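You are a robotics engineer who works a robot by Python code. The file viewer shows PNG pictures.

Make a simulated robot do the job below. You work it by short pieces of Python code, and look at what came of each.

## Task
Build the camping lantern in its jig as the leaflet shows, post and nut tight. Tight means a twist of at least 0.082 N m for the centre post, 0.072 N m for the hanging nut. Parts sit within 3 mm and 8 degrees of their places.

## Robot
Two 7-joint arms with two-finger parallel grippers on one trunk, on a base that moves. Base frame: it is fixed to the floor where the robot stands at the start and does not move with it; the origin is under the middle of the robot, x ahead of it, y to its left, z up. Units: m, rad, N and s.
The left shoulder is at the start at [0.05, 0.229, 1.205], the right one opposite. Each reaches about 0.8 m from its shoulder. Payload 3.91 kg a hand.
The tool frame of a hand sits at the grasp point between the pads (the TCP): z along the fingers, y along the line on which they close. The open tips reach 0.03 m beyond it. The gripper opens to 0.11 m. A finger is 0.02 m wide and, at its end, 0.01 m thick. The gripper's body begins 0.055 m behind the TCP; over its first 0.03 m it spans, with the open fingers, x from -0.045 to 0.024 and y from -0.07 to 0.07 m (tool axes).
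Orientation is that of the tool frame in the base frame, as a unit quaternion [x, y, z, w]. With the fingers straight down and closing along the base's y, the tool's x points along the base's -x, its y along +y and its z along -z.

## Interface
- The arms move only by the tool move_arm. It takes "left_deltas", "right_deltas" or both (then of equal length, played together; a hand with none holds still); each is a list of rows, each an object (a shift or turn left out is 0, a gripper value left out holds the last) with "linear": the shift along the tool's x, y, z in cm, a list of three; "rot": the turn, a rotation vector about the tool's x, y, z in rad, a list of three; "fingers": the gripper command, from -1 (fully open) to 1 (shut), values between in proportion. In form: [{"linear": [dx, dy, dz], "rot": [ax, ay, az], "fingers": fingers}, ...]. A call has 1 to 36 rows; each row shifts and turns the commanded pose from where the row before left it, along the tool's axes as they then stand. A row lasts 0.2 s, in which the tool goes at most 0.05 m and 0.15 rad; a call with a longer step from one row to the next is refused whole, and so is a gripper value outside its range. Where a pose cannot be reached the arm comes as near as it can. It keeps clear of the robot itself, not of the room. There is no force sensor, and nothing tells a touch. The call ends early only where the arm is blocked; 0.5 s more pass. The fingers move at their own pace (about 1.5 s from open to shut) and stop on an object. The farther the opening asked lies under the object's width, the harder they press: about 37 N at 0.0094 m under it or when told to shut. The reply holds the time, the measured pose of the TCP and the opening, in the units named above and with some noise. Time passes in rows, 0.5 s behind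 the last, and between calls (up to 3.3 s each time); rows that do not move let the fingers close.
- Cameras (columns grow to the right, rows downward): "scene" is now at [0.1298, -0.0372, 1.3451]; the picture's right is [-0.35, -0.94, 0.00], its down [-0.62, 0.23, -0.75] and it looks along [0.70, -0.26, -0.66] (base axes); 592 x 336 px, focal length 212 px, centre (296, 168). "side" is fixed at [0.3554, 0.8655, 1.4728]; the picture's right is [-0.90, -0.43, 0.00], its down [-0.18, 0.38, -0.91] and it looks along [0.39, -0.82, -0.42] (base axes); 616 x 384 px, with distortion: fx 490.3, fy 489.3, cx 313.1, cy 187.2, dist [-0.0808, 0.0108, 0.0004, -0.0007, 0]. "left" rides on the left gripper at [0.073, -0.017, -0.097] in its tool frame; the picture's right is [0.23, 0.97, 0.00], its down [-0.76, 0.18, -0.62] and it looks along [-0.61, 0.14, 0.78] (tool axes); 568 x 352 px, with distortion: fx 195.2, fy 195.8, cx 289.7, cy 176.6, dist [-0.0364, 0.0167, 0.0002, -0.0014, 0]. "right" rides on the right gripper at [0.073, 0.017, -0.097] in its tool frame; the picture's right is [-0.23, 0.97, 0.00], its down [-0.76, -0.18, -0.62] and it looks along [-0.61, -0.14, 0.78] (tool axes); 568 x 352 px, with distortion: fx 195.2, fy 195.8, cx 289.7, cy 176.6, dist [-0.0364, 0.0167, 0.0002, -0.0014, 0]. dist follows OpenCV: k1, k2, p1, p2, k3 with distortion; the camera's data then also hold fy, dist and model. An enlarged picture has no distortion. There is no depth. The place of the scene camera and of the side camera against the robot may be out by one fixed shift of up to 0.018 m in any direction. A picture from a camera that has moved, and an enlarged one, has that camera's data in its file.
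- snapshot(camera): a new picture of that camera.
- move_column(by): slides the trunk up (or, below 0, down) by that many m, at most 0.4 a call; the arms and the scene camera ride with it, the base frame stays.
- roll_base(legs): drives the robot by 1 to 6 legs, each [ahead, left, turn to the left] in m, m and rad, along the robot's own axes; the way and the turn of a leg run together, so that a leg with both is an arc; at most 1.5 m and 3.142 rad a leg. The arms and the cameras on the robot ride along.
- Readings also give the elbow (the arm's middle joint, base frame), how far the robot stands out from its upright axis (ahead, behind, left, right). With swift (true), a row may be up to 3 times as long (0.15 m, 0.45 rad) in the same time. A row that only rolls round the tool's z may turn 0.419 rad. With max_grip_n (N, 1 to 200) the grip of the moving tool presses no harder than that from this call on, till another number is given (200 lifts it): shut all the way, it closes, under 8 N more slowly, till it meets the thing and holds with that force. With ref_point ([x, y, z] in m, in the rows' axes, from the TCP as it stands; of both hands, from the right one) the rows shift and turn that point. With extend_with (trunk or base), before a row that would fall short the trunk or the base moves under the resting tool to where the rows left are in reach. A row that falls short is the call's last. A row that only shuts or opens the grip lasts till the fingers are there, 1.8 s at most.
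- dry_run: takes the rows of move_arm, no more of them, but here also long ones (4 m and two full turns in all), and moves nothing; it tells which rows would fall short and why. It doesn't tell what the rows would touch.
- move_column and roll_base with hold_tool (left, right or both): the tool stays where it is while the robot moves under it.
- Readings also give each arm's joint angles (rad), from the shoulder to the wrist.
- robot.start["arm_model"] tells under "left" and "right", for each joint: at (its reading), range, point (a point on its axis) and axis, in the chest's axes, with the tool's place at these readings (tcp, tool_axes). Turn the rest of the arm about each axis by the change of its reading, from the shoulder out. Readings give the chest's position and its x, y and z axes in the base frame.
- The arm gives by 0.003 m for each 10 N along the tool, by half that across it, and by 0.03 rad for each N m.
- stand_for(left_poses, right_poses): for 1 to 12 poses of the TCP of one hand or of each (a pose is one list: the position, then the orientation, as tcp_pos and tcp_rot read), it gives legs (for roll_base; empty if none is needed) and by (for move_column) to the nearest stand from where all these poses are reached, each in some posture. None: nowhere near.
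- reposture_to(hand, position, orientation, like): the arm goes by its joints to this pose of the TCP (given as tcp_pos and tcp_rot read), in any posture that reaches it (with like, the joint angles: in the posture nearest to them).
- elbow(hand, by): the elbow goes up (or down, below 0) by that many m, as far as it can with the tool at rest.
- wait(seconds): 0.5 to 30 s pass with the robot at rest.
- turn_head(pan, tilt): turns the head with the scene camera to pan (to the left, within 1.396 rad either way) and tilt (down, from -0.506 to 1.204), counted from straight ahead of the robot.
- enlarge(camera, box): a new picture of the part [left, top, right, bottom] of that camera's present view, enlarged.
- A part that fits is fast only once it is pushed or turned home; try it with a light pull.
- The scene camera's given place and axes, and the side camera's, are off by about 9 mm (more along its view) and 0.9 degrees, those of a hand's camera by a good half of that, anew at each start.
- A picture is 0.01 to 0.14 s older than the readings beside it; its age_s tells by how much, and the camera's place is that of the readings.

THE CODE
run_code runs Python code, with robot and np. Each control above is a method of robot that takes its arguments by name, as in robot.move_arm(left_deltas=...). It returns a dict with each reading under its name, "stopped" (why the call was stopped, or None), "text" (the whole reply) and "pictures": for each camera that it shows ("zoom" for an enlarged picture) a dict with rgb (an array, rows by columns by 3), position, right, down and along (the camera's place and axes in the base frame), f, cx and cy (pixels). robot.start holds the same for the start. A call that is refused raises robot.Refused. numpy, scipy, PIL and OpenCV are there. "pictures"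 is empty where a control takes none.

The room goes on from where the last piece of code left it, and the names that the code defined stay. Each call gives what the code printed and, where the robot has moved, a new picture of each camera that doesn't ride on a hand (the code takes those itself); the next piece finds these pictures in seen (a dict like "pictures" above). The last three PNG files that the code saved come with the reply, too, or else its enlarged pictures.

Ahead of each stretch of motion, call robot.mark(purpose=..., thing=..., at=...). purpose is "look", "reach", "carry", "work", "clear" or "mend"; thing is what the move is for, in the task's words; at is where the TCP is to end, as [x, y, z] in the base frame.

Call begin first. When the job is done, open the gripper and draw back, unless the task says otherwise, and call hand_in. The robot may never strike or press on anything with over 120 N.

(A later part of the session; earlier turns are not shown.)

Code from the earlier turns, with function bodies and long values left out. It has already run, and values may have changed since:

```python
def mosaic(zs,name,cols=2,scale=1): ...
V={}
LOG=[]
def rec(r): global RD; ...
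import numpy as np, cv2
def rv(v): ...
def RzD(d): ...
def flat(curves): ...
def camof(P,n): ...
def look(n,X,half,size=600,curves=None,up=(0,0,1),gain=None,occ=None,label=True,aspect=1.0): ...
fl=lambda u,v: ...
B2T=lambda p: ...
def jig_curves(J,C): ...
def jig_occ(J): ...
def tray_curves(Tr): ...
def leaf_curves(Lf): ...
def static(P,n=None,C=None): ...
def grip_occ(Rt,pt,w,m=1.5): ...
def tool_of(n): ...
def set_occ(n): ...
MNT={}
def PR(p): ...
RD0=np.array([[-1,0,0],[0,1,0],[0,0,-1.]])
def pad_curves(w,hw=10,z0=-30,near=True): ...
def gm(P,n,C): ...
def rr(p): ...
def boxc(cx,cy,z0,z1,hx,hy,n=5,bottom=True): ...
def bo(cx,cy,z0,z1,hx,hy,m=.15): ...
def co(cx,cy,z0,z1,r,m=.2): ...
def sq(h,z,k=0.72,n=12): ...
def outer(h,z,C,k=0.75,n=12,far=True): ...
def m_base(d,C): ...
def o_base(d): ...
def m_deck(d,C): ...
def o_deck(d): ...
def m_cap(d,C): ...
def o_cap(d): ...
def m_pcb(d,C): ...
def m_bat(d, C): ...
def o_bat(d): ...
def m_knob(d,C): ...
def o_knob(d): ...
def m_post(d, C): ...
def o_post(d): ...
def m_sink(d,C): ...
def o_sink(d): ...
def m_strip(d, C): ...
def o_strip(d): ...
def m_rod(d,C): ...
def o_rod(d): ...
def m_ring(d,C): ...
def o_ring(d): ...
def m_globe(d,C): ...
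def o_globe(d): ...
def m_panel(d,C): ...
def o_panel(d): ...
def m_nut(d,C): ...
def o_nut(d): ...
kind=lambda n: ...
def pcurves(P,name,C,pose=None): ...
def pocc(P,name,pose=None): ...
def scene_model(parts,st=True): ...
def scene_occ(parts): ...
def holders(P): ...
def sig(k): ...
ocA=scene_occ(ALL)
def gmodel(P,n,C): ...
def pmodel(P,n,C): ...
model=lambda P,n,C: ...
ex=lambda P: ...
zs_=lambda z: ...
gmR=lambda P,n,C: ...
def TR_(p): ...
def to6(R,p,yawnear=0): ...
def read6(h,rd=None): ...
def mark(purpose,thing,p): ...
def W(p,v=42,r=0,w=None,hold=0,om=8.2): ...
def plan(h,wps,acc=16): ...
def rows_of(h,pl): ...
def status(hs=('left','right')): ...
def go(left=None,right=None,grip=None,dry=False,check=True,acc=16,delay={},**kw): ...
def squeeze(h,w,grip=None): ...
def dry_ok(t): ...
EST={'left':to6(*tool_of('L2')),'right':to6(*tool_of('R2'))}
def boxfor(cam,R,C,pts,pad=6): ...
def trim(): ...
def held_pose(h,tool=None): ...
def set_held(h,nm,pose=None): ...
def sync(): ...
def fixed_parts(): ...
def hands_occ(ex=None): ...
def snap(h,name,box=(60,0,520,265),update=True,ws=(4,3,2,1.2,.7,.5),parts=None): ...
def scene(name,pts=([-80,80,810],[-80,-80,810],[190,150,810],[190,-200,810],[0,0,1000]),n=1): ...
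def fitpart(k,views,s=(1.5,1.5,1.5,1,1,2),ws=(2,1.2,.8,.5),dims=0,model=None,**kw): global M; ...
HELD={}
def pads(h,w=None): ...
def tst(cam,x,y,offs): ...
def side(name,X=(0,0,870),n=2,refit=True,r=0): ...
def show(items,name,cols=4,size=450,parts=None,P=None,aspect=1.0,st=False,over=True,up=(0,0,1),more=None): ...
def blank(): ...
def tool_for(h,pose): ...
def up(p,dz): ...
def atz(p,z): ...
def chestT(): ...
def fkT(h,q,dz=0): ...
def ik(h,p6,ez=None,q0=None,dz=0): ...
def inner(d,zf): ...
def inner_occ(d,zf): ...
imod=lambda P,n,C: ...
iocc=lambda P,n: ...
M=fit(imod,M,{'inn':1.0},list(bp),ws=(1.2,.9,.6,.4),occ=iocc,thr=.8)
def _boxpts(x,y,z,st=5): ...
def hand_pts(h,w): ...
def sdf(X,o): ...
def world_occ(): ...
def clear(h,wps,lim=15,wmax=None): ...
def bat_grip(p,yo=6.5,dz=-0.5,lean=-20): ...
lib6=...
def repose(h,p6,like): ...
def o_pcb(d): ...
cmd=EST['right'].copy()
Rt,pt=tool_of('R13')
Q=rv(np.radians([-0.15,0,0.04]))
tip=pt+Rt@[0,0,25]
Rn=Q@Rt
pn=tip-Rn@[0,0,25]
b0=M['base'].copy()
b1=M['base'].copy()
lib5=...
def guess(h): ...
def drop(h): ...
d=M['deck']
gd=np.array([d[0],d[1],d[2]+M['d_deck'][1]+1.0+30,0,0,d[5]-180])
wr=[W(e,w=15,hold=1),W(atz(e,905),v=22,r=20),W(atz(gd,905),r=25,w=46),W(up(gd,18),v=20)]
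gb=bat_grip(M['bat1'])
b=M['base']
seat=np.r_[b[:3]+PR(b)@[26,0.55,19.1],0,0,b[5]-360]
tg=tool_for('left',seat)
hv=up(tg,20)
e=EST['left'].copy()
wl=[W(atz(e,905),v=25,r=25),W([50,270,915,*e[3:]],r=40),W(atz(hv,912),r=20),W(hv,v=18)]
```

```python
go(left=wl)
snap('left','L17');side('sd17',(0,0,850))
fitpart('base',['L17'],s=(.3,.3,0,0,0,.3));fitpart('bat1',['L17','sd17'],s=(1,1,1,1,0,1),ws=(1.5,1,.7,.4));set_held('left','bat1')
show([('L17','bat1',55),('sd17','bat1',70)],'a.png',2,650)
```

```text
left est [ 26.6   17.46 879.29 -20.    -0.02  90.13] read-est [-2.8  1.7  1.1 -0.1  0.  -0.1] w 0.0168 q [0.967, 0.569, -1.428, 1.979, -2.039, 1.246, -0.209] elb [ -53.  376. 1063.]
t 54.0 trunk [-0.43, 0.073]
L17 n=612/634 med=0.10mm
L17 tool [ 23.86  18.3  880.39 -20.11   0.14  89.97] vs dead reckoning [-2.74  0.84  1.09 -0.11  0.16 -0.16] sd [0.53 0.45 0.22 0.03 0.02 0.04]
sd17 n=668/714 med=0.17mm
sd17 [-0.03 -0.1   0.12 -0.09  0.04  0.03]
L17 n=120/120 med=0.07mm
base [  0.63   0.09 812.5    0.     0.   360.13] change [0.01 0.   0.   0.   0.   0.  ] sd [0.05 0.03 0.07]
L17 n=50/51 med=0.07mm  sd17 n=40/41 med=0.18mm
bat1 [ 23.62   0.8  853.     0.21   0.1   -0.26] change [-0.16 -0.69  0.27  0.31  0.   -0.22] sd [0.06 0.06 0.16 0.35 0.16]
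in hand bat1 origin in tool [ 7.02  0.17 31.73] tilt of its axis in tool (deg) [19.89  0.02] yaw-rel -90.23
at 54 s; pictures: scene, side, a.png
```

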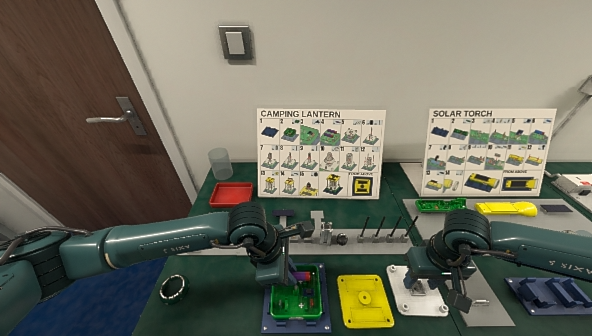

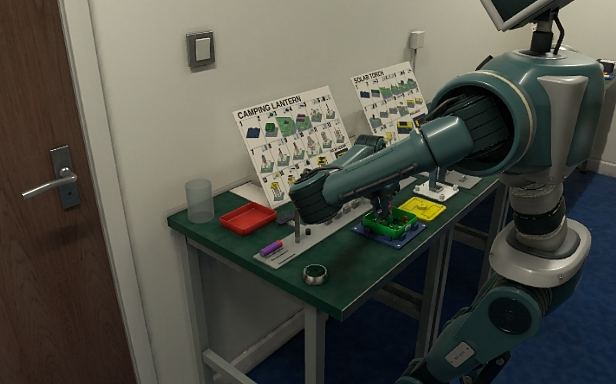

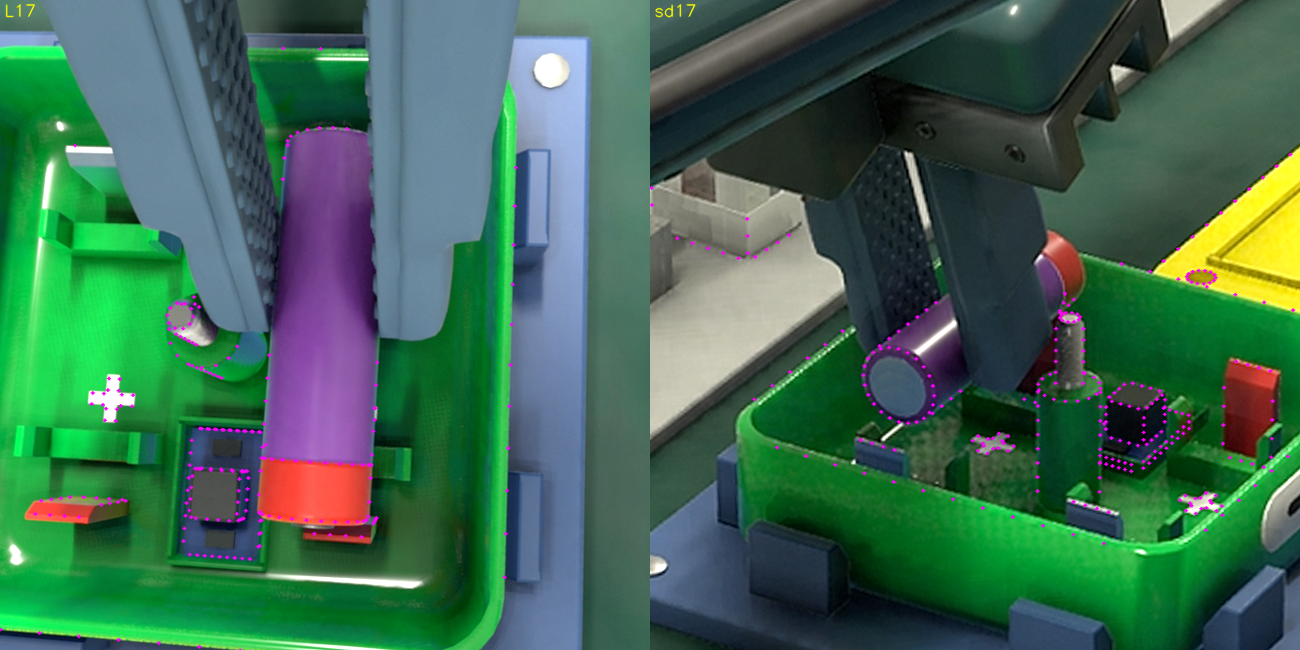

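```python
lib6+=r'''
def shift_for(h,seat,ref=(0,0,0),rot=0.0):
    """tool pose that brings the held part's point ref to its place in pose seat; rot = share of the orientation error to correct"""
    nm,Rr,pr=HELD[h];seat=np.array(seat,float);full=tool_for(h,seat);t=EST[h].copy();t[3:]+=np.asarray(rot)*(full[3:]-t[3:]);ref=np.array(ref,float)
    t[:3]=seat[:3]+PR(seat)@ref-TR_(t)@(pr+Rr@ref);return t
'''
open('vlib6.py','w').write(lib6);exec(lib6)
b=M['base'];seat=np.r_[b[:3]+PR(b)@[26.1,0.55,19.1],0,0,b[5]-360];tg=shift_for('left',seat,rot=[0,0,1]);print(tg)
go(left=[W(up(tg,15.5),v=4)])
snap('left','L18');sync();print(M['bat1'],seat)
tg=shift_for('left',seat);print(tg-EST['left'])
clear('left',[W(tg,v=5)])
blank()
```

```text
[ 26.9248  18.2025 858.9865 -20.1053   0.1353  90.3505]
left est [ 26.92  18.2  874.49 -20.11   0.14  90.35] read-est [-0.1 -0.1  0.   0.1 -0.3  0.1] w 0.0168 q [0.958, 0.562, -1.431, 1.955, -2.046, 1.236, -0.216] elb [ -53.  372. 1064.]
t 54.8 trunk [-0.43, 0.073]
L18 n=607/616 med=0.09mm
L18 tool [ 27.57  17.77 874.   -20.07  -0.03  90.46] vs dead reckoning [ 0.64 -0.43 -0.48  0.04 -0.17  0.11] sd [0.54 0.45 0.22 0.03 0.02 0.04]
[ 27.4698   0.2913 846.6043   0.2465   0.1046   0.2279] [ 26.7284   0.7025 831.6      0.       0.       0.1345]
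[ -0.7414   0.4112 -15.0043   0.       0.       0.    ]
left 4 rows; clearances (mm,row): {'base': (1.4, 4), 'inner': (0.4, 4), 'held-base': (6.0, 4), 'held-inner': (-1.0, 4), 'jig': (12.5, 4), 'held-pcb': (12.9, 4), 'held-jig': (9.9, 4)}
at 55 s; pictures: scene, side, a.png
```

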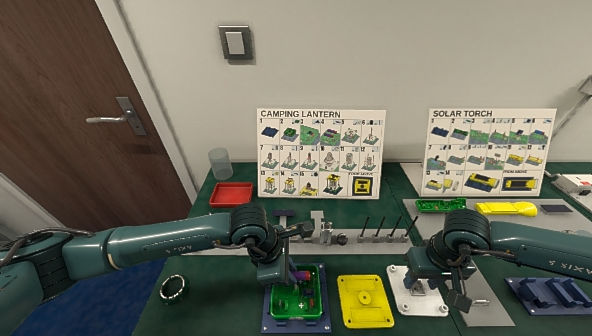

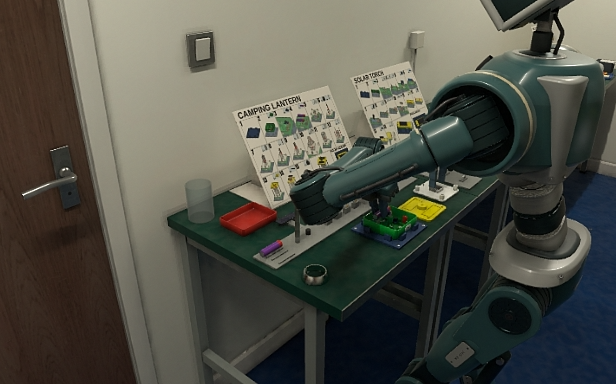

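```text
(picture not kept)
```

```python
tg=EST['left']+[-0.4,0.1,-15.0,0,0,0]
go(left=[W(up(tg,-0.7),v=4)]);cmd=EST['left'].copy()
snap('left','L19',update=False);side('sd19',(0,0,850))
M['bat1']=held_pose('left',tool_of('L19'));print(M['bat1'])
fitpart('bat1',['L19','sd19'],s=(1,1,1,1,0,1),ws=(1.5,1,.7,.4))
show([('L19','bat1',55),('sd19','bat1',70)],'a.png',2,650)
```

```text
left est [ 27.17  17.87 858.3  -20.07  -0.03  90.46] read-est [-1.1  1.1  3.9 -0.3 -0.1 -0.1] w 0.0168 q [0.935, 0.562, -1.442, 1.937, -2.066, 1.206, -0.232] elb [ -54.  375. 1055.]
t 55.9 trunk [-0.43, 0.073]
L19 n=514/542 med=0.12mm
L19 tool [ 26.84  18.31 861.98 -20.53   0.02  90.13] vs dead reckoning [-0.32  0.44  3.68 -0.47  0.05 -0.33] sd [0.74 0.57 0.27 0.03 0.02 0.05]
sd19 n=567/600 med=0.17mm
sd19 [-0.07 -0.11  0.1  -0.07  0.04  0.01]
[ 26.6778   0.6102 834.729   -0.222    0.0435  -0.0908]
L19 n=45/50 med=0.09mm  sd19 n=26/26 med=0.18mm
bat1 [ 26.71   0.53 834.87  -1.12   0.04   0.13] change [ 0.03 -0.08  0.14 -0.9   0.    0.23] sd [0.07 0.07 0.27 0.52 0.17]
at 56 s; pictures: scene, side, a.png
```

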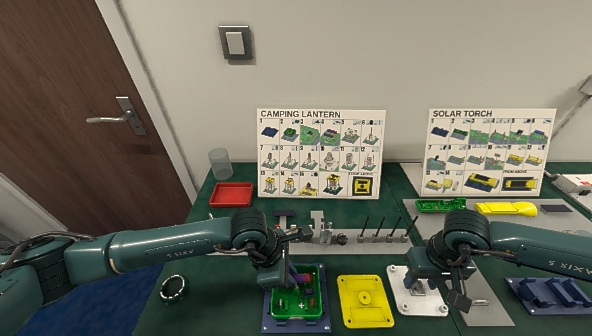

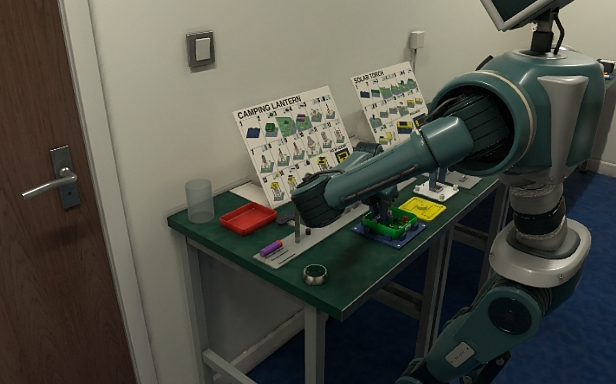

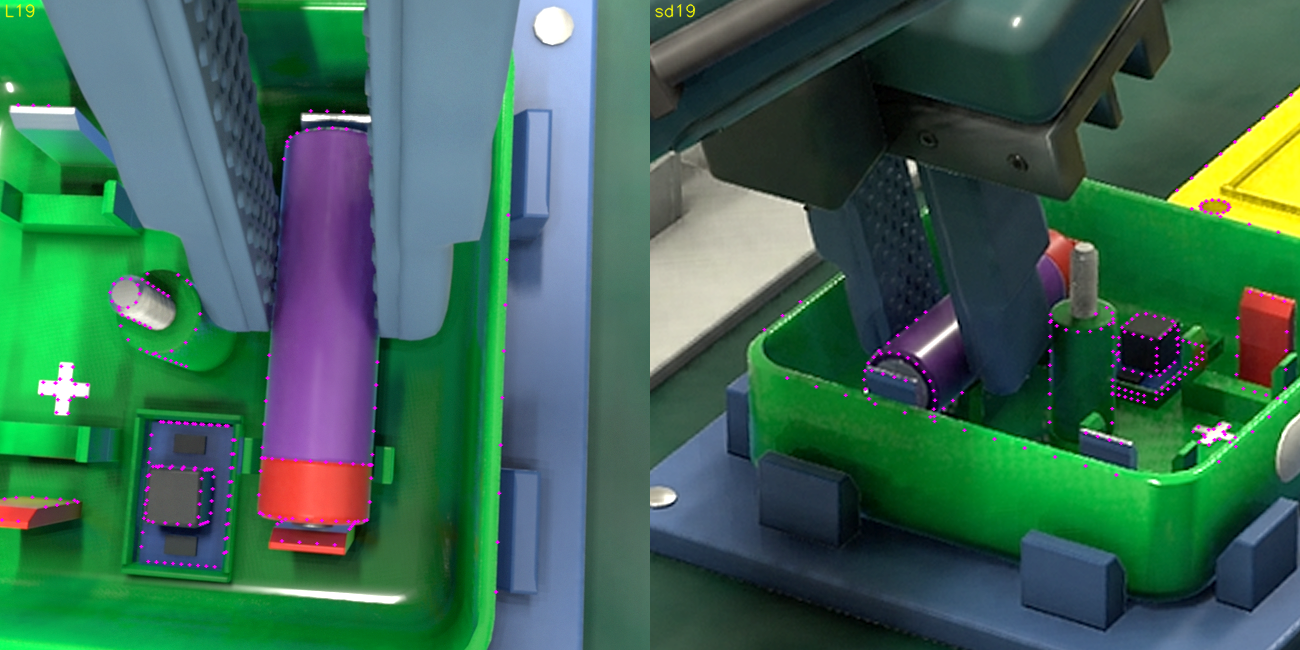

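```python
mark('work','battery cell',up(cmd,-3.5))
go(left=[W(up(cmd,-3.5),v=2,hold=1)])
snap('left','L20',update=False);side('sd20',(0,0,850))
M['bat1']=held_pose('left',tool_of('L20'));print(M['bat1'])
fitpart('bat1',['L20','sd20'],s=(1,1,1,2,0,1),ws=(1.5,1,.7,.4))
show([('L20','bat1',55),('sd20','bat1',50)],'a.png',2,650)
```

```text
left est [ 27.17  17.87 854.8  -20.07  -0.03  90.46] read-est [-1.1  0.3  5.7 -0.5 -0.1 -0.2] w 0.0168 q [0.934, 0.562, -1.443, 1.932, -2.07, 1.201, -0.234] elb [ -54.  375. 1055.]
t 56.8 trunk [-0.43, 0.073]
L20 n=513/539 med=0.12mm
L20 tool [ 26.95  18.16 860.22 -20.64   0.01  90.11] vs dead reckoning [-0.21  0.29  5.42 -0.57  0.04 -0.35] sd [0.75 0.57 0.27 0.03 0.02 0.05]
sd20 n=559/586 med=0.17mm
sd20 [-0.07 -0.1   0.09 -0.07  0.   -0.01]
[ 26.7905   0.4059 832.9975  -0.326    0.0223  -0.111 ]
L20 n=45/50 med=0.07mm  sd20 n=21/23 med=0.15mm
bat1 [ 26.84   0.3  833.28  -1.47   0.02   0.13] change [ 0.05 -0.11  0.28 -1.14  0.    0.24] sd [0.07 0.06 0.29 0.58 0.18]
at 57 s; pictures: scene, side, a.png
```

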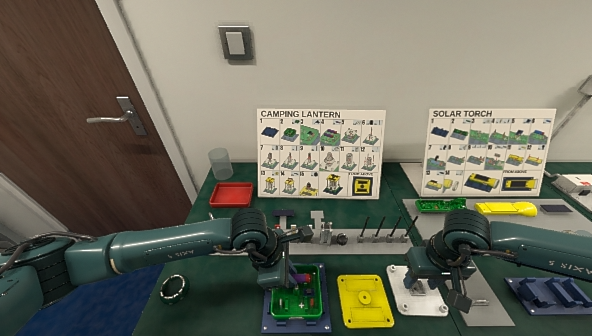

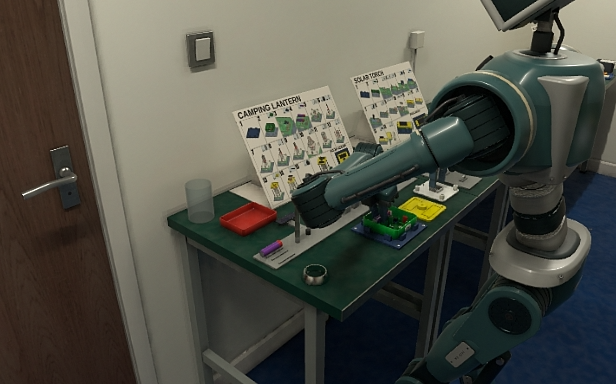

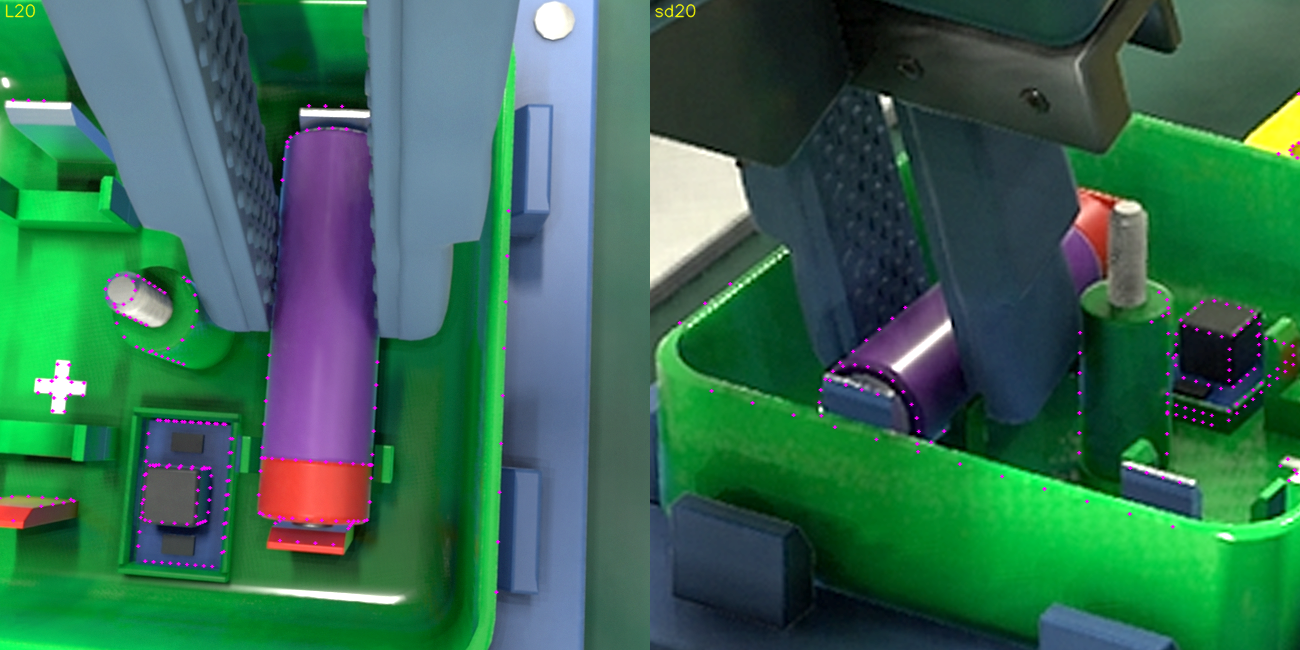

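```python
go(left=[W(up(cmd,-7),v=2,hold=1)])
snap('left','L21',update=False);side('sd21',(0,0,850))
M['bat1']=held_pose('left',tool_of('L21'));print(M['bat1'])
fitpart('bat1',['L21','sd21'],s=(1,1,1,2,0,1),ws=(1.5,1,.7,.4))
show([('L21','bat1',55),('sd21','bat1',50)],'a.png',2,500)
```

```text
left est [ 27.17  17.87 851.3  -20.07  -0.03  90.46] read-est [-1.1  0.3  9.  -0.7 -0.3 -0.1] w 0.0168 q [0.932, 0.562, -1.443, 1.93, -2.07, 1.199, -0.236] elb [ -57.  370. 1052.]
t 57.5 trunk [-0.43, 0.073]
L21 n=511/539 med=0.13mm
L21 tool [ 26.95  18.16 859.98 -20.71  -0.04  90.09] vs dead reckoning [-0.21  0.29  8.68 -0.65 -0.01 -0.37] sd [0.73 0.56 0.27 0.03 0.02 0.05]
sd21 n=550/576 med=0.17mm
sd21 [-0.04 -0.12  0.1  -0.07  0.01  0.01]
[ 26.8128   0.3676 832.7814  -0.4028  -0.0288  -0.1164]
L21 n=45/50 med=0.07mm  sd21 n=23/23 med=0.11mm
bat1 [ 26.84   0.28 832.98  -1.42  -0.03   0.16] change [ 0.02 -0.09  0.2  -1.02  0.    0.28] sd [0.07 0.06 0.29 0.57 0.17]
at 58 s; pictures: scene, side, a.png
```

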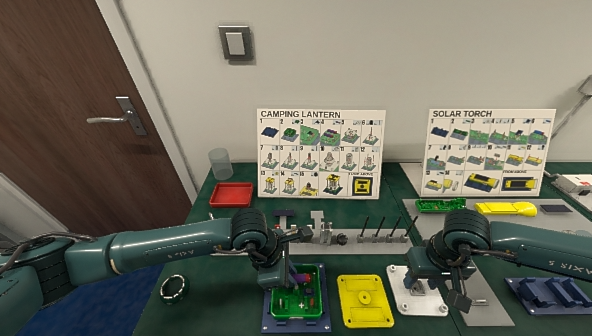

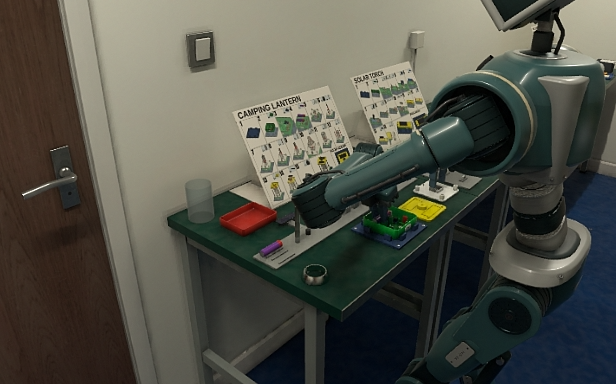

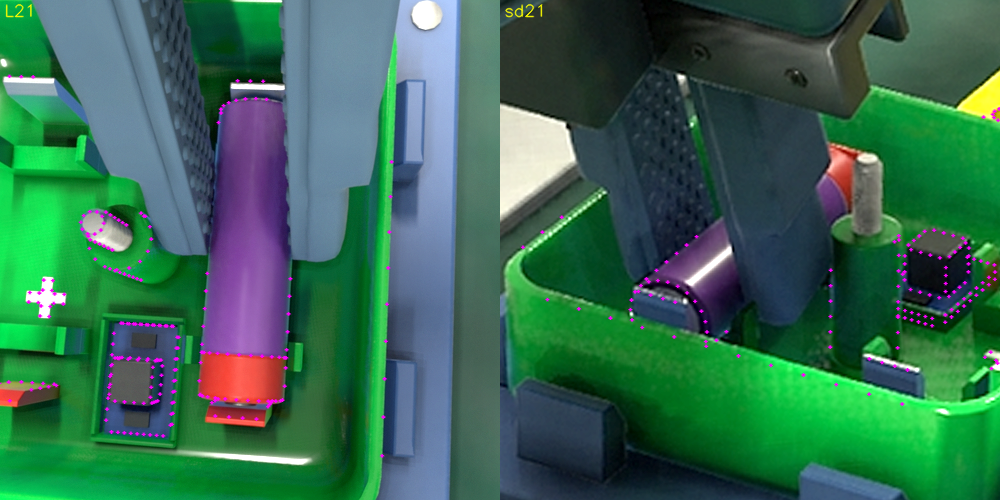

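```python
HELD.pop('left');b=M['base'];M['bat1']=np.r_[26.83,0.35,832.7,0,0,0.13]
e=atz(cmd,860.3);e2=e+[0.8,0,0,0,0,0];gb=bat_grip(M['bat2']);print(gb)
mark('clear','battery cell',up(e2,50))
wl=[W(e,v=6),W(e2,w=20.6,hold=2),W(e2+[0,14,45,0,0,0],v=22,r=15),W([55,280,920,*gb[3:]],r=40,w=26),W(up(gb,60),r=25),W(up(gb,19),v=20)]
clear('left',wl,lim=25)
go(left=wl)
mark('reach','battery cell',gb)
snap('left','L22');fitpart('bat2',['L22'],s=(1,1,0,0,0,1))
scene('sc22');fitpart('base',['sc22'],s=(.3,.3,0,0,0,.3));side('sd22',(0,0,850));fitpart('bat1',['sc22','sd22'],s=(.5,.5,1,1,0,.5))
show([('sc22','base',70),('sd22','base',70),('L22','bat2',55)],'a.png',3,550)
```

```text
[159.9383 307.427  847.419  -20.       0.      89.9243]
left 19 rows; clearances (mm,row): {'base': (0.6, 4), 'pcb': (21.2, 1), 'bat1': (-8.2, 2), 'inner': (-0.1, 1), 'jig': (10.8, 4), 'table': (19.6, 1), 'bat2': (11.3, 19), 'tray': (24.6, 19)}
left est [159.94 307.43 866.42 -20.     0.    89.92] read-est [-0.7  0.9 -0.8 -0.2 -0.2 -0.2] w 0.0257 q [1.012, 0.984, -1.29, 1.403, -1.496, 1.206, -1.265] elb [-116.  473. 1117.]
t 61.7 trunk [-0.43, 0.073]
L22 n=236/260 med=0.10mm
L22 tool [160.01 307.21 866.34 -19.92  -0.1   89.77] vs dead reckoning [ 0.07 -0.22 -0.08  0.08 -0.1  -0.16] sd [1.68 0.82 0.45 0.04 0.06 0.16]
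L22 n=67/72 med=0.10mm
bat2 [159.93 290.66 819.73   0.     0.     0.22] change [-0.01 -0.01  0.    0.    0.    0.29] sd [0.05 0.05 0.15]
sc22 n=1153/1197 med=0.17mm
sc22 {'cam_sc22': array([ 1.2757,  0.189 ,  0.9327,  0.0369, -0.1038, -0.7992])}
sc22 n=158/159 med=0.16mm
base [  0.05   0.3  812.5    0.     0.   359.96] change [-0.58  0.21  0.    0.    0.   -0.18] sd [0.06 0.05 0.1 ]
sd22 n=844/966 med=0.18mm
sd22 [ 0.09 -0.09  0.08 -0.07  0.04  0.09]
sc22 n=73/74 med=0.17mm  sd22 n=57/61 med=0.17mm
bat1 [ 26.4    0.9  832.57  -0.83   0.    -0.19] change [-0.43  0.55 -0.13 -0.83  0.   -0.32] sd [0.11 0.09 0.15 0.29 0.22]
at 62 s; pictures: scene, side, a.png
```

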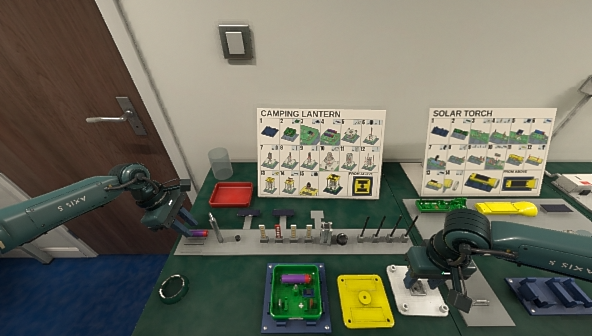

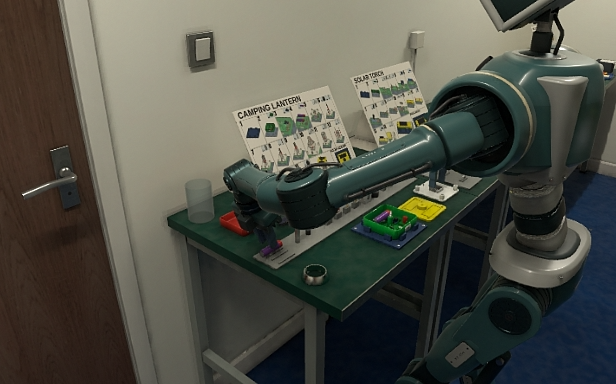

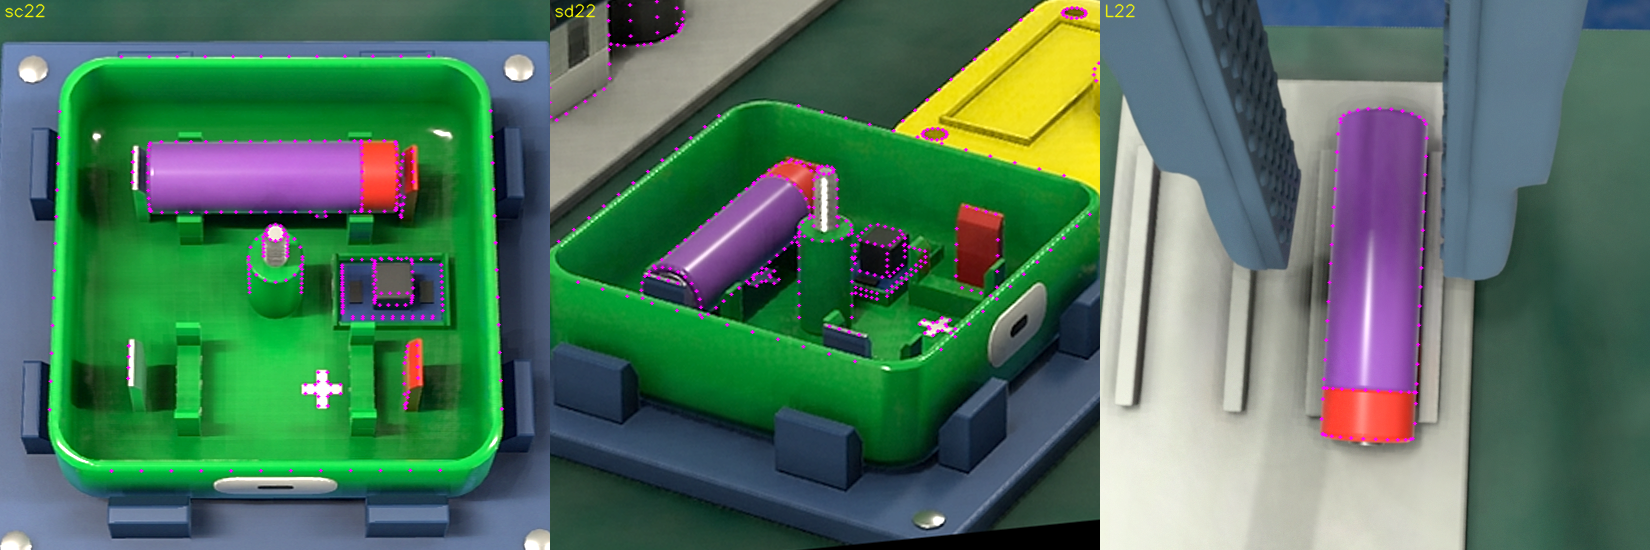

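```python
lib6=lib6.replace("if h in HELD: wc=max(wc,RD[h+'_width']*1000)","if h in HELD or wc==0: wc=max(wc,RD[h+'_width']*1000)")
lib6+=r'''
def grasp(h,g,name,part,grip,v=12,tol=(1.5,0.8,1.5),thing=None):
    """go down to g, check by picture, trim if off (tool axes), then close"""
    go(**{h:[W(g,v=v)]});snap(h,name);err=TR_(g).T@(EST[h][:3]+TR_(EST[h])@[0,0,22]-g[:3]-TR_(g)@[0,0,22]);print('tip error in tool axes',err.round(2))
    if np.any(np.abs(err)>tol):
        t=EST[h].copy();t[:3]-=0.7*TR_(g)@err;go(**{h:[W(t,v=4)]});snap(h,name+'b')
    squeeze(h,0,grip=grip);set_held(h,part)
'''
open('vlib6.py','w').write(lib6);exec(lib6)
M['pcb'][:2]+=[-0.58,0.21]
gb=bat_grip(M['bat2'],yo=6.2)
grasp('left',gb,'L23','bat2',36)
b=M['base'];seat=np.r_[b[:3]+PR(b)@[-26.1,0.55,20.1],0,0,b[5]-360];tg=tool_for('left',seat);hv=up(tg,17);print(tg)
mark('carry','battery cell',tg)
e=EST['left'].copy()
wl=[W(atz(e,905),v=25,r=25),W([40,275,920,*e[3:]],r=40),W(atz(hv,915),r=20),W(hv,v=18)]
c_=clear('left',wl,lim=25)
if min(v[0] for v in c_.values())>1.5:
    go(left=wl)
    snap('left','L24');side('sd24',(0,0,850))
    fitpart('base',['L24'],s=(.3,.3,0,0,0,.3));fitpart('bat2',['L24','sd24'],s=(1,1,1,1,0,1),ws=(1.5,1,.7,.4));set_held('left','bat2')
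    show([('L24','bat2',55),('sd24','bat2',70)],'a.png',2,550)
```

```text
left est [159.93 307.12 847.42 -20.     0.    90.22] read-est [-0.7  1.3  0.5 -0.1 -0.   0.2] w 0.0257 q [0.986, 0.96, -1.297, 1.363, -1.501, 1.178, -1.279] elb [-114.  470. 1112.]
t 62.6 trunk [-0.43, 0.073]
L23 n=231/248 med=0.12mm
L23 tool [160.11 307.23 847.65 -19.96   0.04  90.41] vs dead reckoning [0.18 0.11 0.23 0.04 0.04 0.19] sd [1.88 0.93 0.46 0.05 0.05 0.16]
tip error in tool axes [-0.04 -0.16 -0.26]
left width 0.0164 t 63.4
in hand bat2 origin in tool [ 6.05  0.2  31.91] tilt of its axis in tool (deg) [19.56  0.17] yaw-rel -90.19
[-25.7927  17.447  860.525  -19.9577   0.1273  90.1467]
left 15 rows; clearances (mm,row): {'table': (21.6, 1), 'tray': (16.0, 1), 'held-table': (16.3, 1), 'held-tray': (10.7, 1), 'held-base': (16.1, 15), 'base': (5.6, 15), 'held-inner': (4.0, 15), 'inner': (13.7, 15), 'jig': (24.4, 15), 'held-pcb': (22.4, 15)}
left est [-25.79  17.45 877.53 -19.96   0.13  90.15] read-est [-1.2  1.6 -0.4 -0.4  0.1 -0.1] w 0.0164 q [0.911, 0.6, -1.464, 2.138, -2.143, 1.269, -0.079] elb [ -64.  383. 1052.]
t 66.8 trunk [-0.43, 0.073]
L24 n=447/461 med=0.11mm
L24 tool [-26.45  18.6  877.62 -20.37   0.36  90.02] vs dead reckoning [-0.66  1.15  0.1  -0.41  0.24 -0.13] sd [0.82 0.59 0.4  0.04 0.04 0.07]
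sd24 n=501/604 med=0.17mm
sd24 [ 0.05 -0.16  0.1  -0.08 -0.08  0.01]
L24 n=123/125 med=0.07mm
base [  0.09   0.29 812.5    0.     0.   359.9 ] change [ 0.03 -0.02  0.    0.    0.   -0.05] sd [0.04 0.04 0.07]
L24 n=49/51 med=0.11mm  sd24 n=40/40 med=0.24mm
bat2 [-26.78   1.95 850.15  -0.1    0.19   0.  ] change [0.06 0.12 0.33 0.31 0.   0.21] sd [0.07 0.06 0.19 0.4  0.17]
in hand bat2 origin in tool [ 6.04  0.14 31.55] tilt of its axis in tool (deg) [19.85  0.17] yaw-rel -90.01
at 67 s; pictures: scene, side, a.png
```

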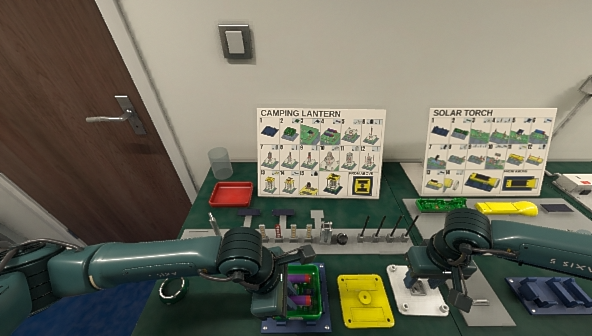

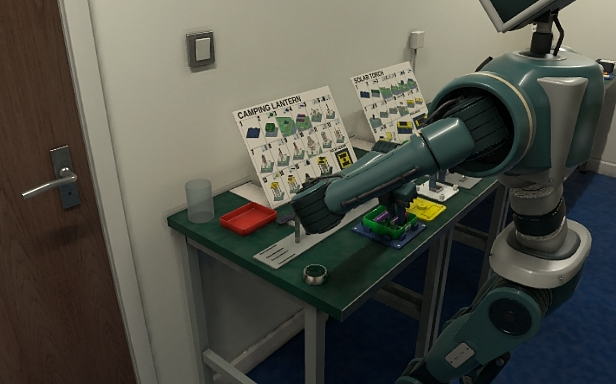

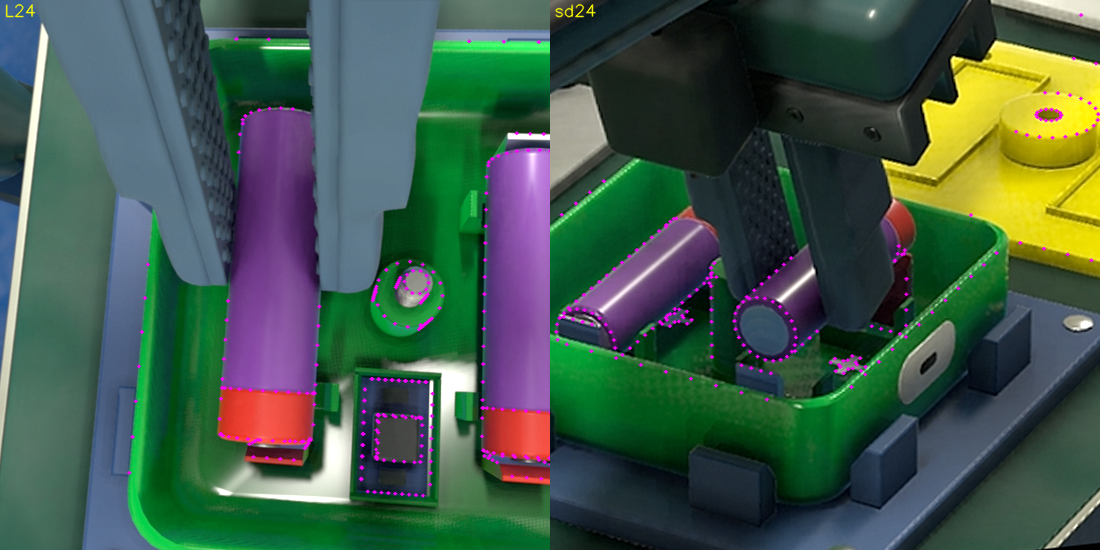

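```python
b=M['base'];seat=np.r_[b[:3]+PR(b)@[-26.1,0.55,20.1],0,0,b[5]-360];tg=shift_for('left',seat);tg[:2]=EST['left'][:2]+0.8*(tg[:2]-EST['left'][:2]);print(tg-EST['left'])
mark('work','battery cell',tg)
go(left=[W(up(tg,14.5),v=3,r=1),W(up(tg,1),v=4,r=1),W(up(tg,-7.5),v=3,hold=1)]);cmd=EST['left'].copy()
snap('left','L25',update=False);side('sd25',(0,0,850))
M['bat2']=held_pose('left',tool_of('L25'));print(M['bat2'])
fitpart('bat2',['L25','sd25'],s=(1,1,1,2,0,1),ws=(1.5,1,.7,.4))
show([('L25','bat2',55),('sd25','bat2',50)],'a.png',2,500)
```

```text
[  0.6148  -0.8568 -17.5482   0.       0.       0.    ]
left est [-25.84  17.74 852.58 -20.37   0.36  90.02] read-est [-1.2 -0.4  6.6 -0.4 -0.4 -0.2] w 0.0164 q [0.894, 0.595, -1.499, 2.096, -2.176, 1.216, -0.098] elb [ -69.  381. 1048.]
t 68.7 trunk [-0.43, 0.073]
L25 n=408/420 med=0.12mm
L25 tool [-25.51  17.97 859.97 -21.02   0.25  89.7 ] vs dead reckoning [ 0.33  0.23  7.39 -0.65 -0.11 -0.32] sd [1.01 0.66 0.57 0.03 0.03 0.08]
sd25 n=397/480 med=0.16mm
sd25 [-0.01 -0.1   0.11 -0.08 -0.01  0.02]
[-25.8141   1.013  832.6831  -0.7511  -0.0299  -0.2718]
L25 n=45/51 med=0.07mm  sd25 n=24/24 med=0.16mm
bat2 [-25.77   0.92 833.02  -1.55  -0.03  -0.29] change [ 0.04 -0.09  0.34 -0.79  0.   -0.02] sd [0.07 0.07 0.3  0.58 0.16]
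at 69 s; pictures: scene, side, a.png
```

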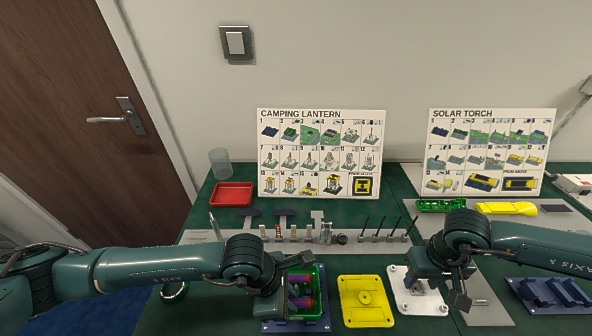

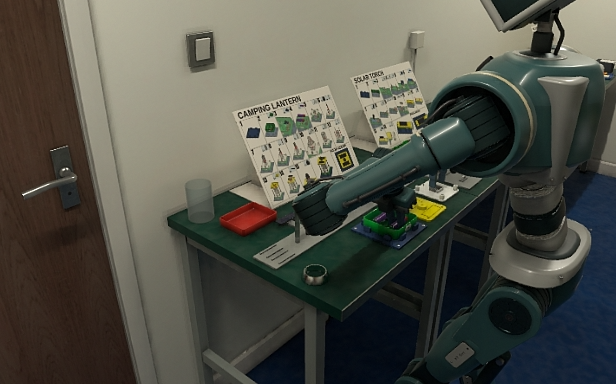

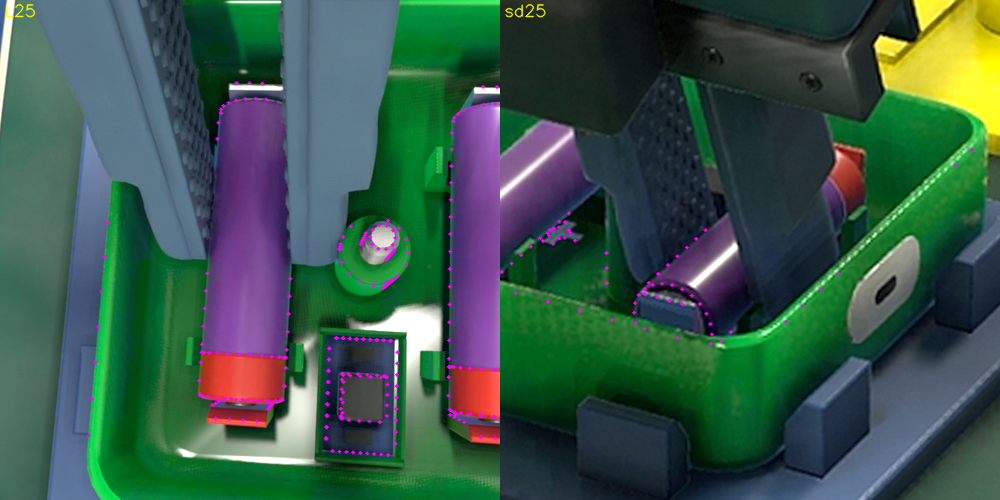

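```python
lib6+=r'''
def leaned(tip,yaw,lean):
    """tool pose whose fingertip centre is at tip; lean>0 tips the hand toward its camera side"""
    g=to6(RzD(yaw)@rv([0,np.radians(-lean),0])@RD0,np.zeros(3),yaw);g[:3]=np.array(tip,float)-TR_(g)@[0,0,30];return g
def clear_at(h,p,w,lim=20,skip=()):
    X=hand_pts(h,w)@TR_(p).T+p[:3];o={k:round(float(min(sdf(X,q).min() for q in os_)),1) for k,os_ in world_occ().items() if os_ and k not in skip};return {k:v for k,v in o.items() if v<lim}
'''
open('vlib6.py','w').write(lib6);exec(lib6)
k=M['knob']
for yaw,lean in((60,18),(70,15),(75,15),(80,15),(70,20)):
    g=leaned([k[0],k[1],814.5],yaw,lean);print(yaw,lean,g.round(1),clear_at('left',g,22,25))
blank()
```

```text
60 18 [141.1 159.2 843.   15.6  -9.   60. ] {'knob': 4.7, 'post': 15.4, 'strip1': 14.1, 'strip2': 21.5, 'table': 6.8, 'tray': 1.2}
70 15 [143.  159.9 843.5  14.1  -5.1  70. ] {'knob': 4.7, 'post': 15.1, 'strip1': 22.0, 'strip2': 11.4, 'table': 7.3, 'tray': 1.7}
75 15 [143.7 159.7 843.5  14.5  -3.9  75. ] {'knob': 4.7, 'post': 16.8, 'strip1': 21.4, 'strip2': 8.1, 'table': 7.3, 'tray': 1.7}
80 15 [144.4 159.6 843.5  14.8  -2.6  80. ] {'knob': 4.7, 'post': 18.4, 'strip1': 21.6, 'strip2': 9.7, 'table': 7.3, 'tray': 1.7}
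70 20 [142.2 157.6 842.7  18.8  -6.8  70. ] {'knob': 4.7, 'post': 23.3, 'strip1': 14.5, 'strip2': 4.3, 'strip3': 19.7, 'table': 6.5, 'tray': 0.9}
at 69 s; pictures: a.png
```

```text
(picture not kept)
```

```python
HELD.pop('left');M['bat2']=np.r_[-25.9,0.9,832.7,0,0,-0.1]
gk=leaned([k[0],k[1],815.5],65,15)
e=atz(cmd,860.2);e2=e+[-0.8,0,0,0,0,0]
mark('clear','battery cell',up(e2,50))
wl=[W(e,v=6),W(e2,w=20.4,hold=2),W(e2+[0,14,48,0,0,0],v=22,r=15),W([95,135,935,*gk[3:]],r=35,w=24),W(up(gk,60),r=20),W(up(gk,17),v=18)]
c_=clear('left',wl,lim=20)
d=M['deck'];gd=np.array([d[0],d[1],d[2]+M['d_deck'][1]+1.0+30,0,0,d[5]-180])
go(left=wl,right=[W(gd,v=10)],delay={'right':10})
snap('left','L26');fitpart('knob',['L26'],s=(1,1,0,0,0,0))
snap('right','R26');fitpart('deck',['R26'],s=(1.5,1.5,0,0,0,2))
scene('sc26');fitpart('base',['sc26'],s=(.3,.3,0,0,0,.3));side('sd26',(0,0,850));fitpart('bat2',['sc26','sd26'],s=(.5,.5,1,1,0,.5))
show([('sc26','base',70),('R26','deck',70),('L26','knob',40)],'a.png',3,550)
```

```text
left 18 rows; clearances (mm,row): {'base': (0.1, 3), 'bat2': (-0.5, 2), 'inner': (0.4, 1), 'jig': (11.9, 3), 'post': (16.9, 17), 'knob': (10.0, 18), 'tray': (19.7, 18)}
left est [142.42 160.17 861.48  13.59  -6.34  65.  ] read-est [-0.8  0.7  1.  -0.  -0.1 -0. ] w 0.0237 q [1.218, 0.553, -1.632, 1.632, -2.094, 1.52, -0.85] elb [ -20.  370. 1116.]
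right est [   9.94 -289.34  844.56    0.      0.     -2.04] read-est [ 0.6  0.2 -0.4  0.1  0.  -0.3] w 0.0457 q [1.159, 1.166, -1.731, 2.07, -1.995, 1.187, -2.107] elb [-156. -508. 1153.]
t 72.8 trunk [-0.43, 0.073]
L26 n=343/356 med=0.10mm
L26 tool [142.64 159.07 862.66  13.66  -6.34  65.06] vs dead reckoning [ 0.22 -1.1   1.18  0.07  0.    0.06] sd [0.59 0.35 0.23 0.03 0.03 0.06]
L26 n=38/38 med=0.07mm
knob [145.7  167.38 810.17   0.     0.     0.  ] change [0.   0.18 0.   0.   0.   0.  ] sd [0.07 0.1 ]
R26 n=234/235 med=0.11mm
R26 tool [   9.73 -289.    845.49    0.11   -0.04   -2.38] vs dead reckoning [-0.2   0.34  0.94  0.11 -0.04 -0.33] sd [0.96 1.18 0.61 0.04 0.04 0.07]
R26 n=164/165 med=0.07mm
deck [   9.95 -289.4   804.56    0.      0.    177.92] change [ 0.01 -0.06  0.    0.    0.   -0.04] sd [0.03 0.04 0.05]
sc26 n=1236/1260 med=0.16mm
sc26 {'cam_sc26': array([-0.6213,  0.2391, -0.361 , -0.0656,  0.0739, -0.4361])}
sc26 n=143/145 med=0.18mm
base [ -0.36   0.34 812.5    0.     0.   360.09] change [-0.44  0.05  0.    0.    0.    0.19] sd [0.07 0.05 0.11]
sd26 n=961/984 med=0.17mm
sd26 [ 0.07 -0.08  0.03  0.   -0.1   0.03]
sc26 n=71/73 med=0.24mm  sd26 n=73/74 med=0.19mm
bat2 [-26.4    0.96 832.58  -0.59   0.    -0.37] change [-0.5   0.06 -0.12 -0.59  0.   -0.27] sd [0.09 0.09 0.14 0.27 0.18]
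at 73 s; pictures: scene, side, a.png
```

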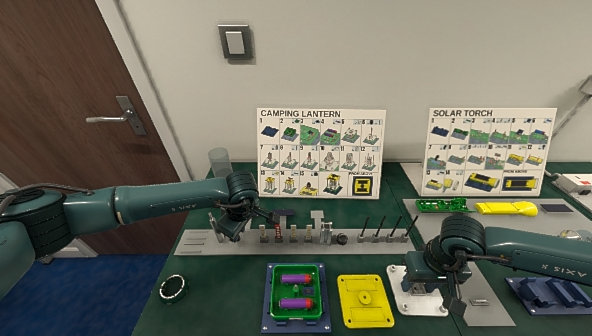

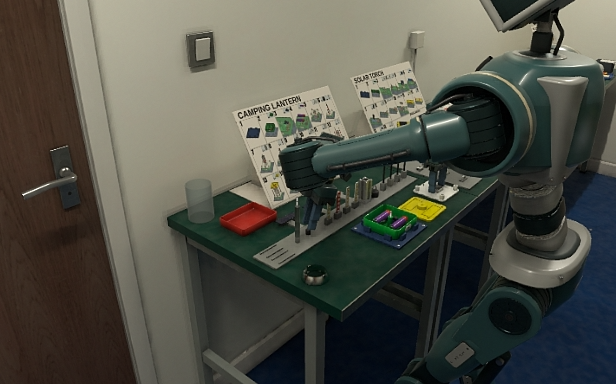

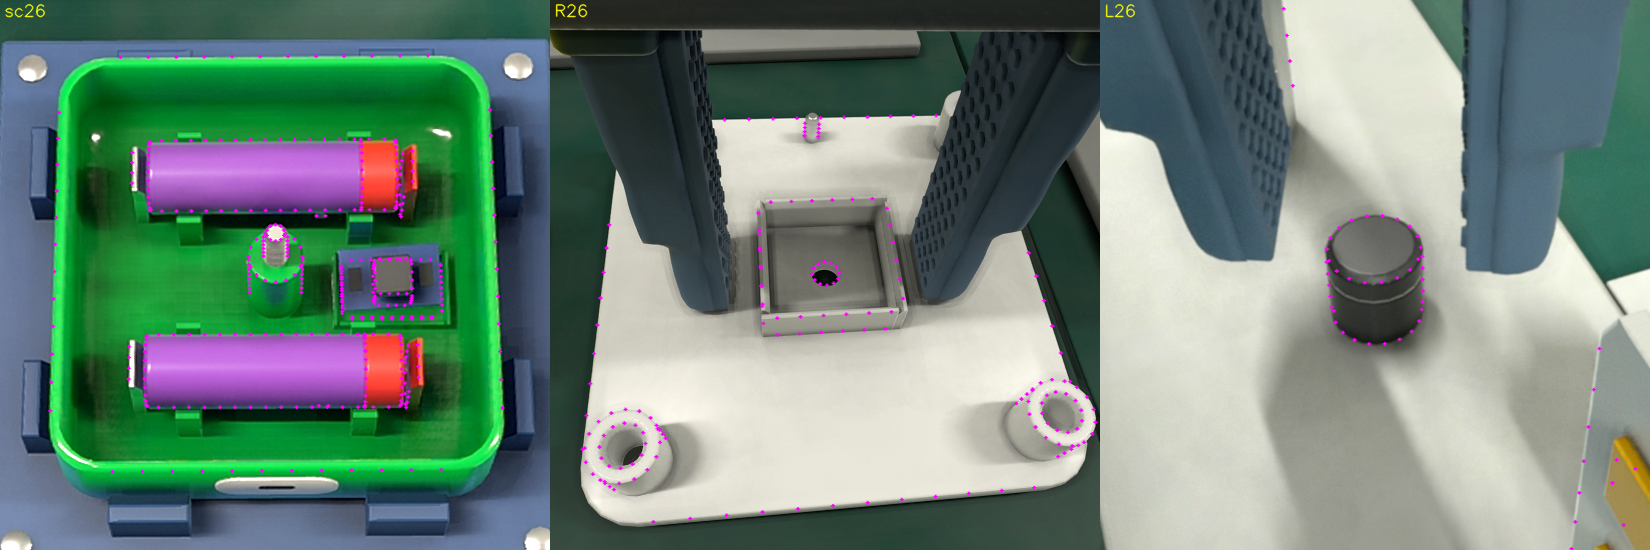

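```python
mosaic([look('sc26',[0,-30,820],28,600,up=(1,0,0),gain=3.5),look('sd26',[0,-30,820],28,600,gain=4.5),look('sd22',[0,-30,820],28,600,gain=4.5)],'a.png',3)
print([ (l['time'],l['left_width']) for l in LOG[-4:]])
```

```text
[(63.4, 0.0164), (66.8, 0.0164), (68.7, 0.0164), (72.8, 0.0237)]
at 73 s; pictures: a.png
```

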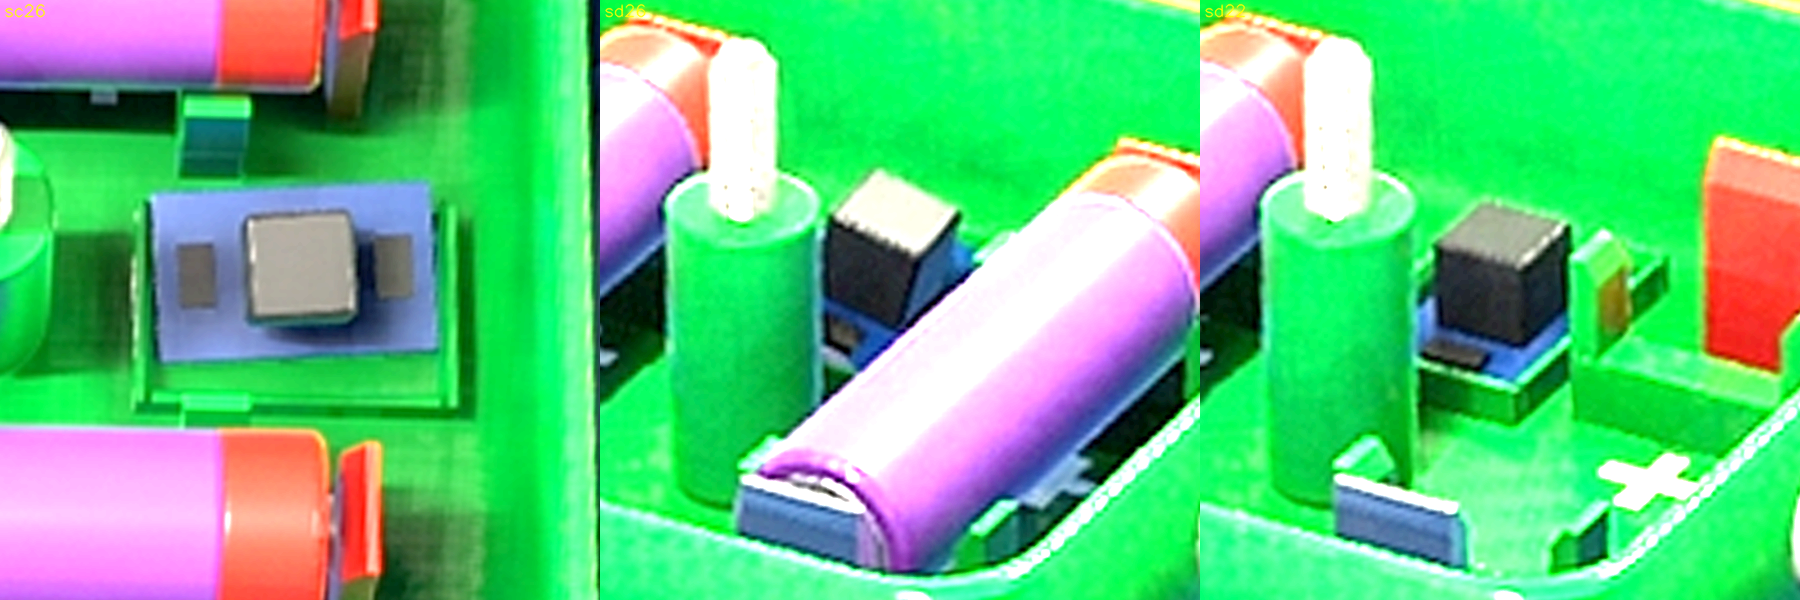

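```python
M['bat1'][:2]+=[-0.4,0.05];M['bat1'][3]=0;M['bat2'][3]=0
M['pcb']=np.array([3.4,-29.2,818.9,0,-16,2.5])
fitpart('pcb',['sc26','sd26'],s=(1,1,1,3,4,3),ws=(1.5,1,.7,.5))
mosaic([look(n,[0,-30,820],24,550,lambda C:pcurves(M,'pcb',C),occ=ocA(M),up=u,gain=g) for n,u,g in(('sc26',(1,0,0),3),('sd26',(0,0,1),3.5))],'a.png',2)
p=M['pcb'];gp=np.r_[p[:3]+PR(p)@[0,0,35.8],p[3:]];print(gp,clear_at('right',gp,17,12))
```

```text
sc26 n=91/91 med=0.12mm  sd26 n=43/44 med=0.19mm
pcb [  2.95 -29.43 819.2    0.07 -14.32   3.67] change [-0.45 -0.23  0.3   0.07  1.68  1.17] sd [0.1  0.09 0.17 0.77 0.78 0.57]
[ -5.9088 -29.4748 853.8884   0.0709 -14.3191   3.6749] {'base': 4.1, 'pcb': 3.9, 'bat1': 7.6, 'bat2': 5.5, 'inner': 2.4, 'jig': 9.6}
at 73 s; pictures: a.png
```

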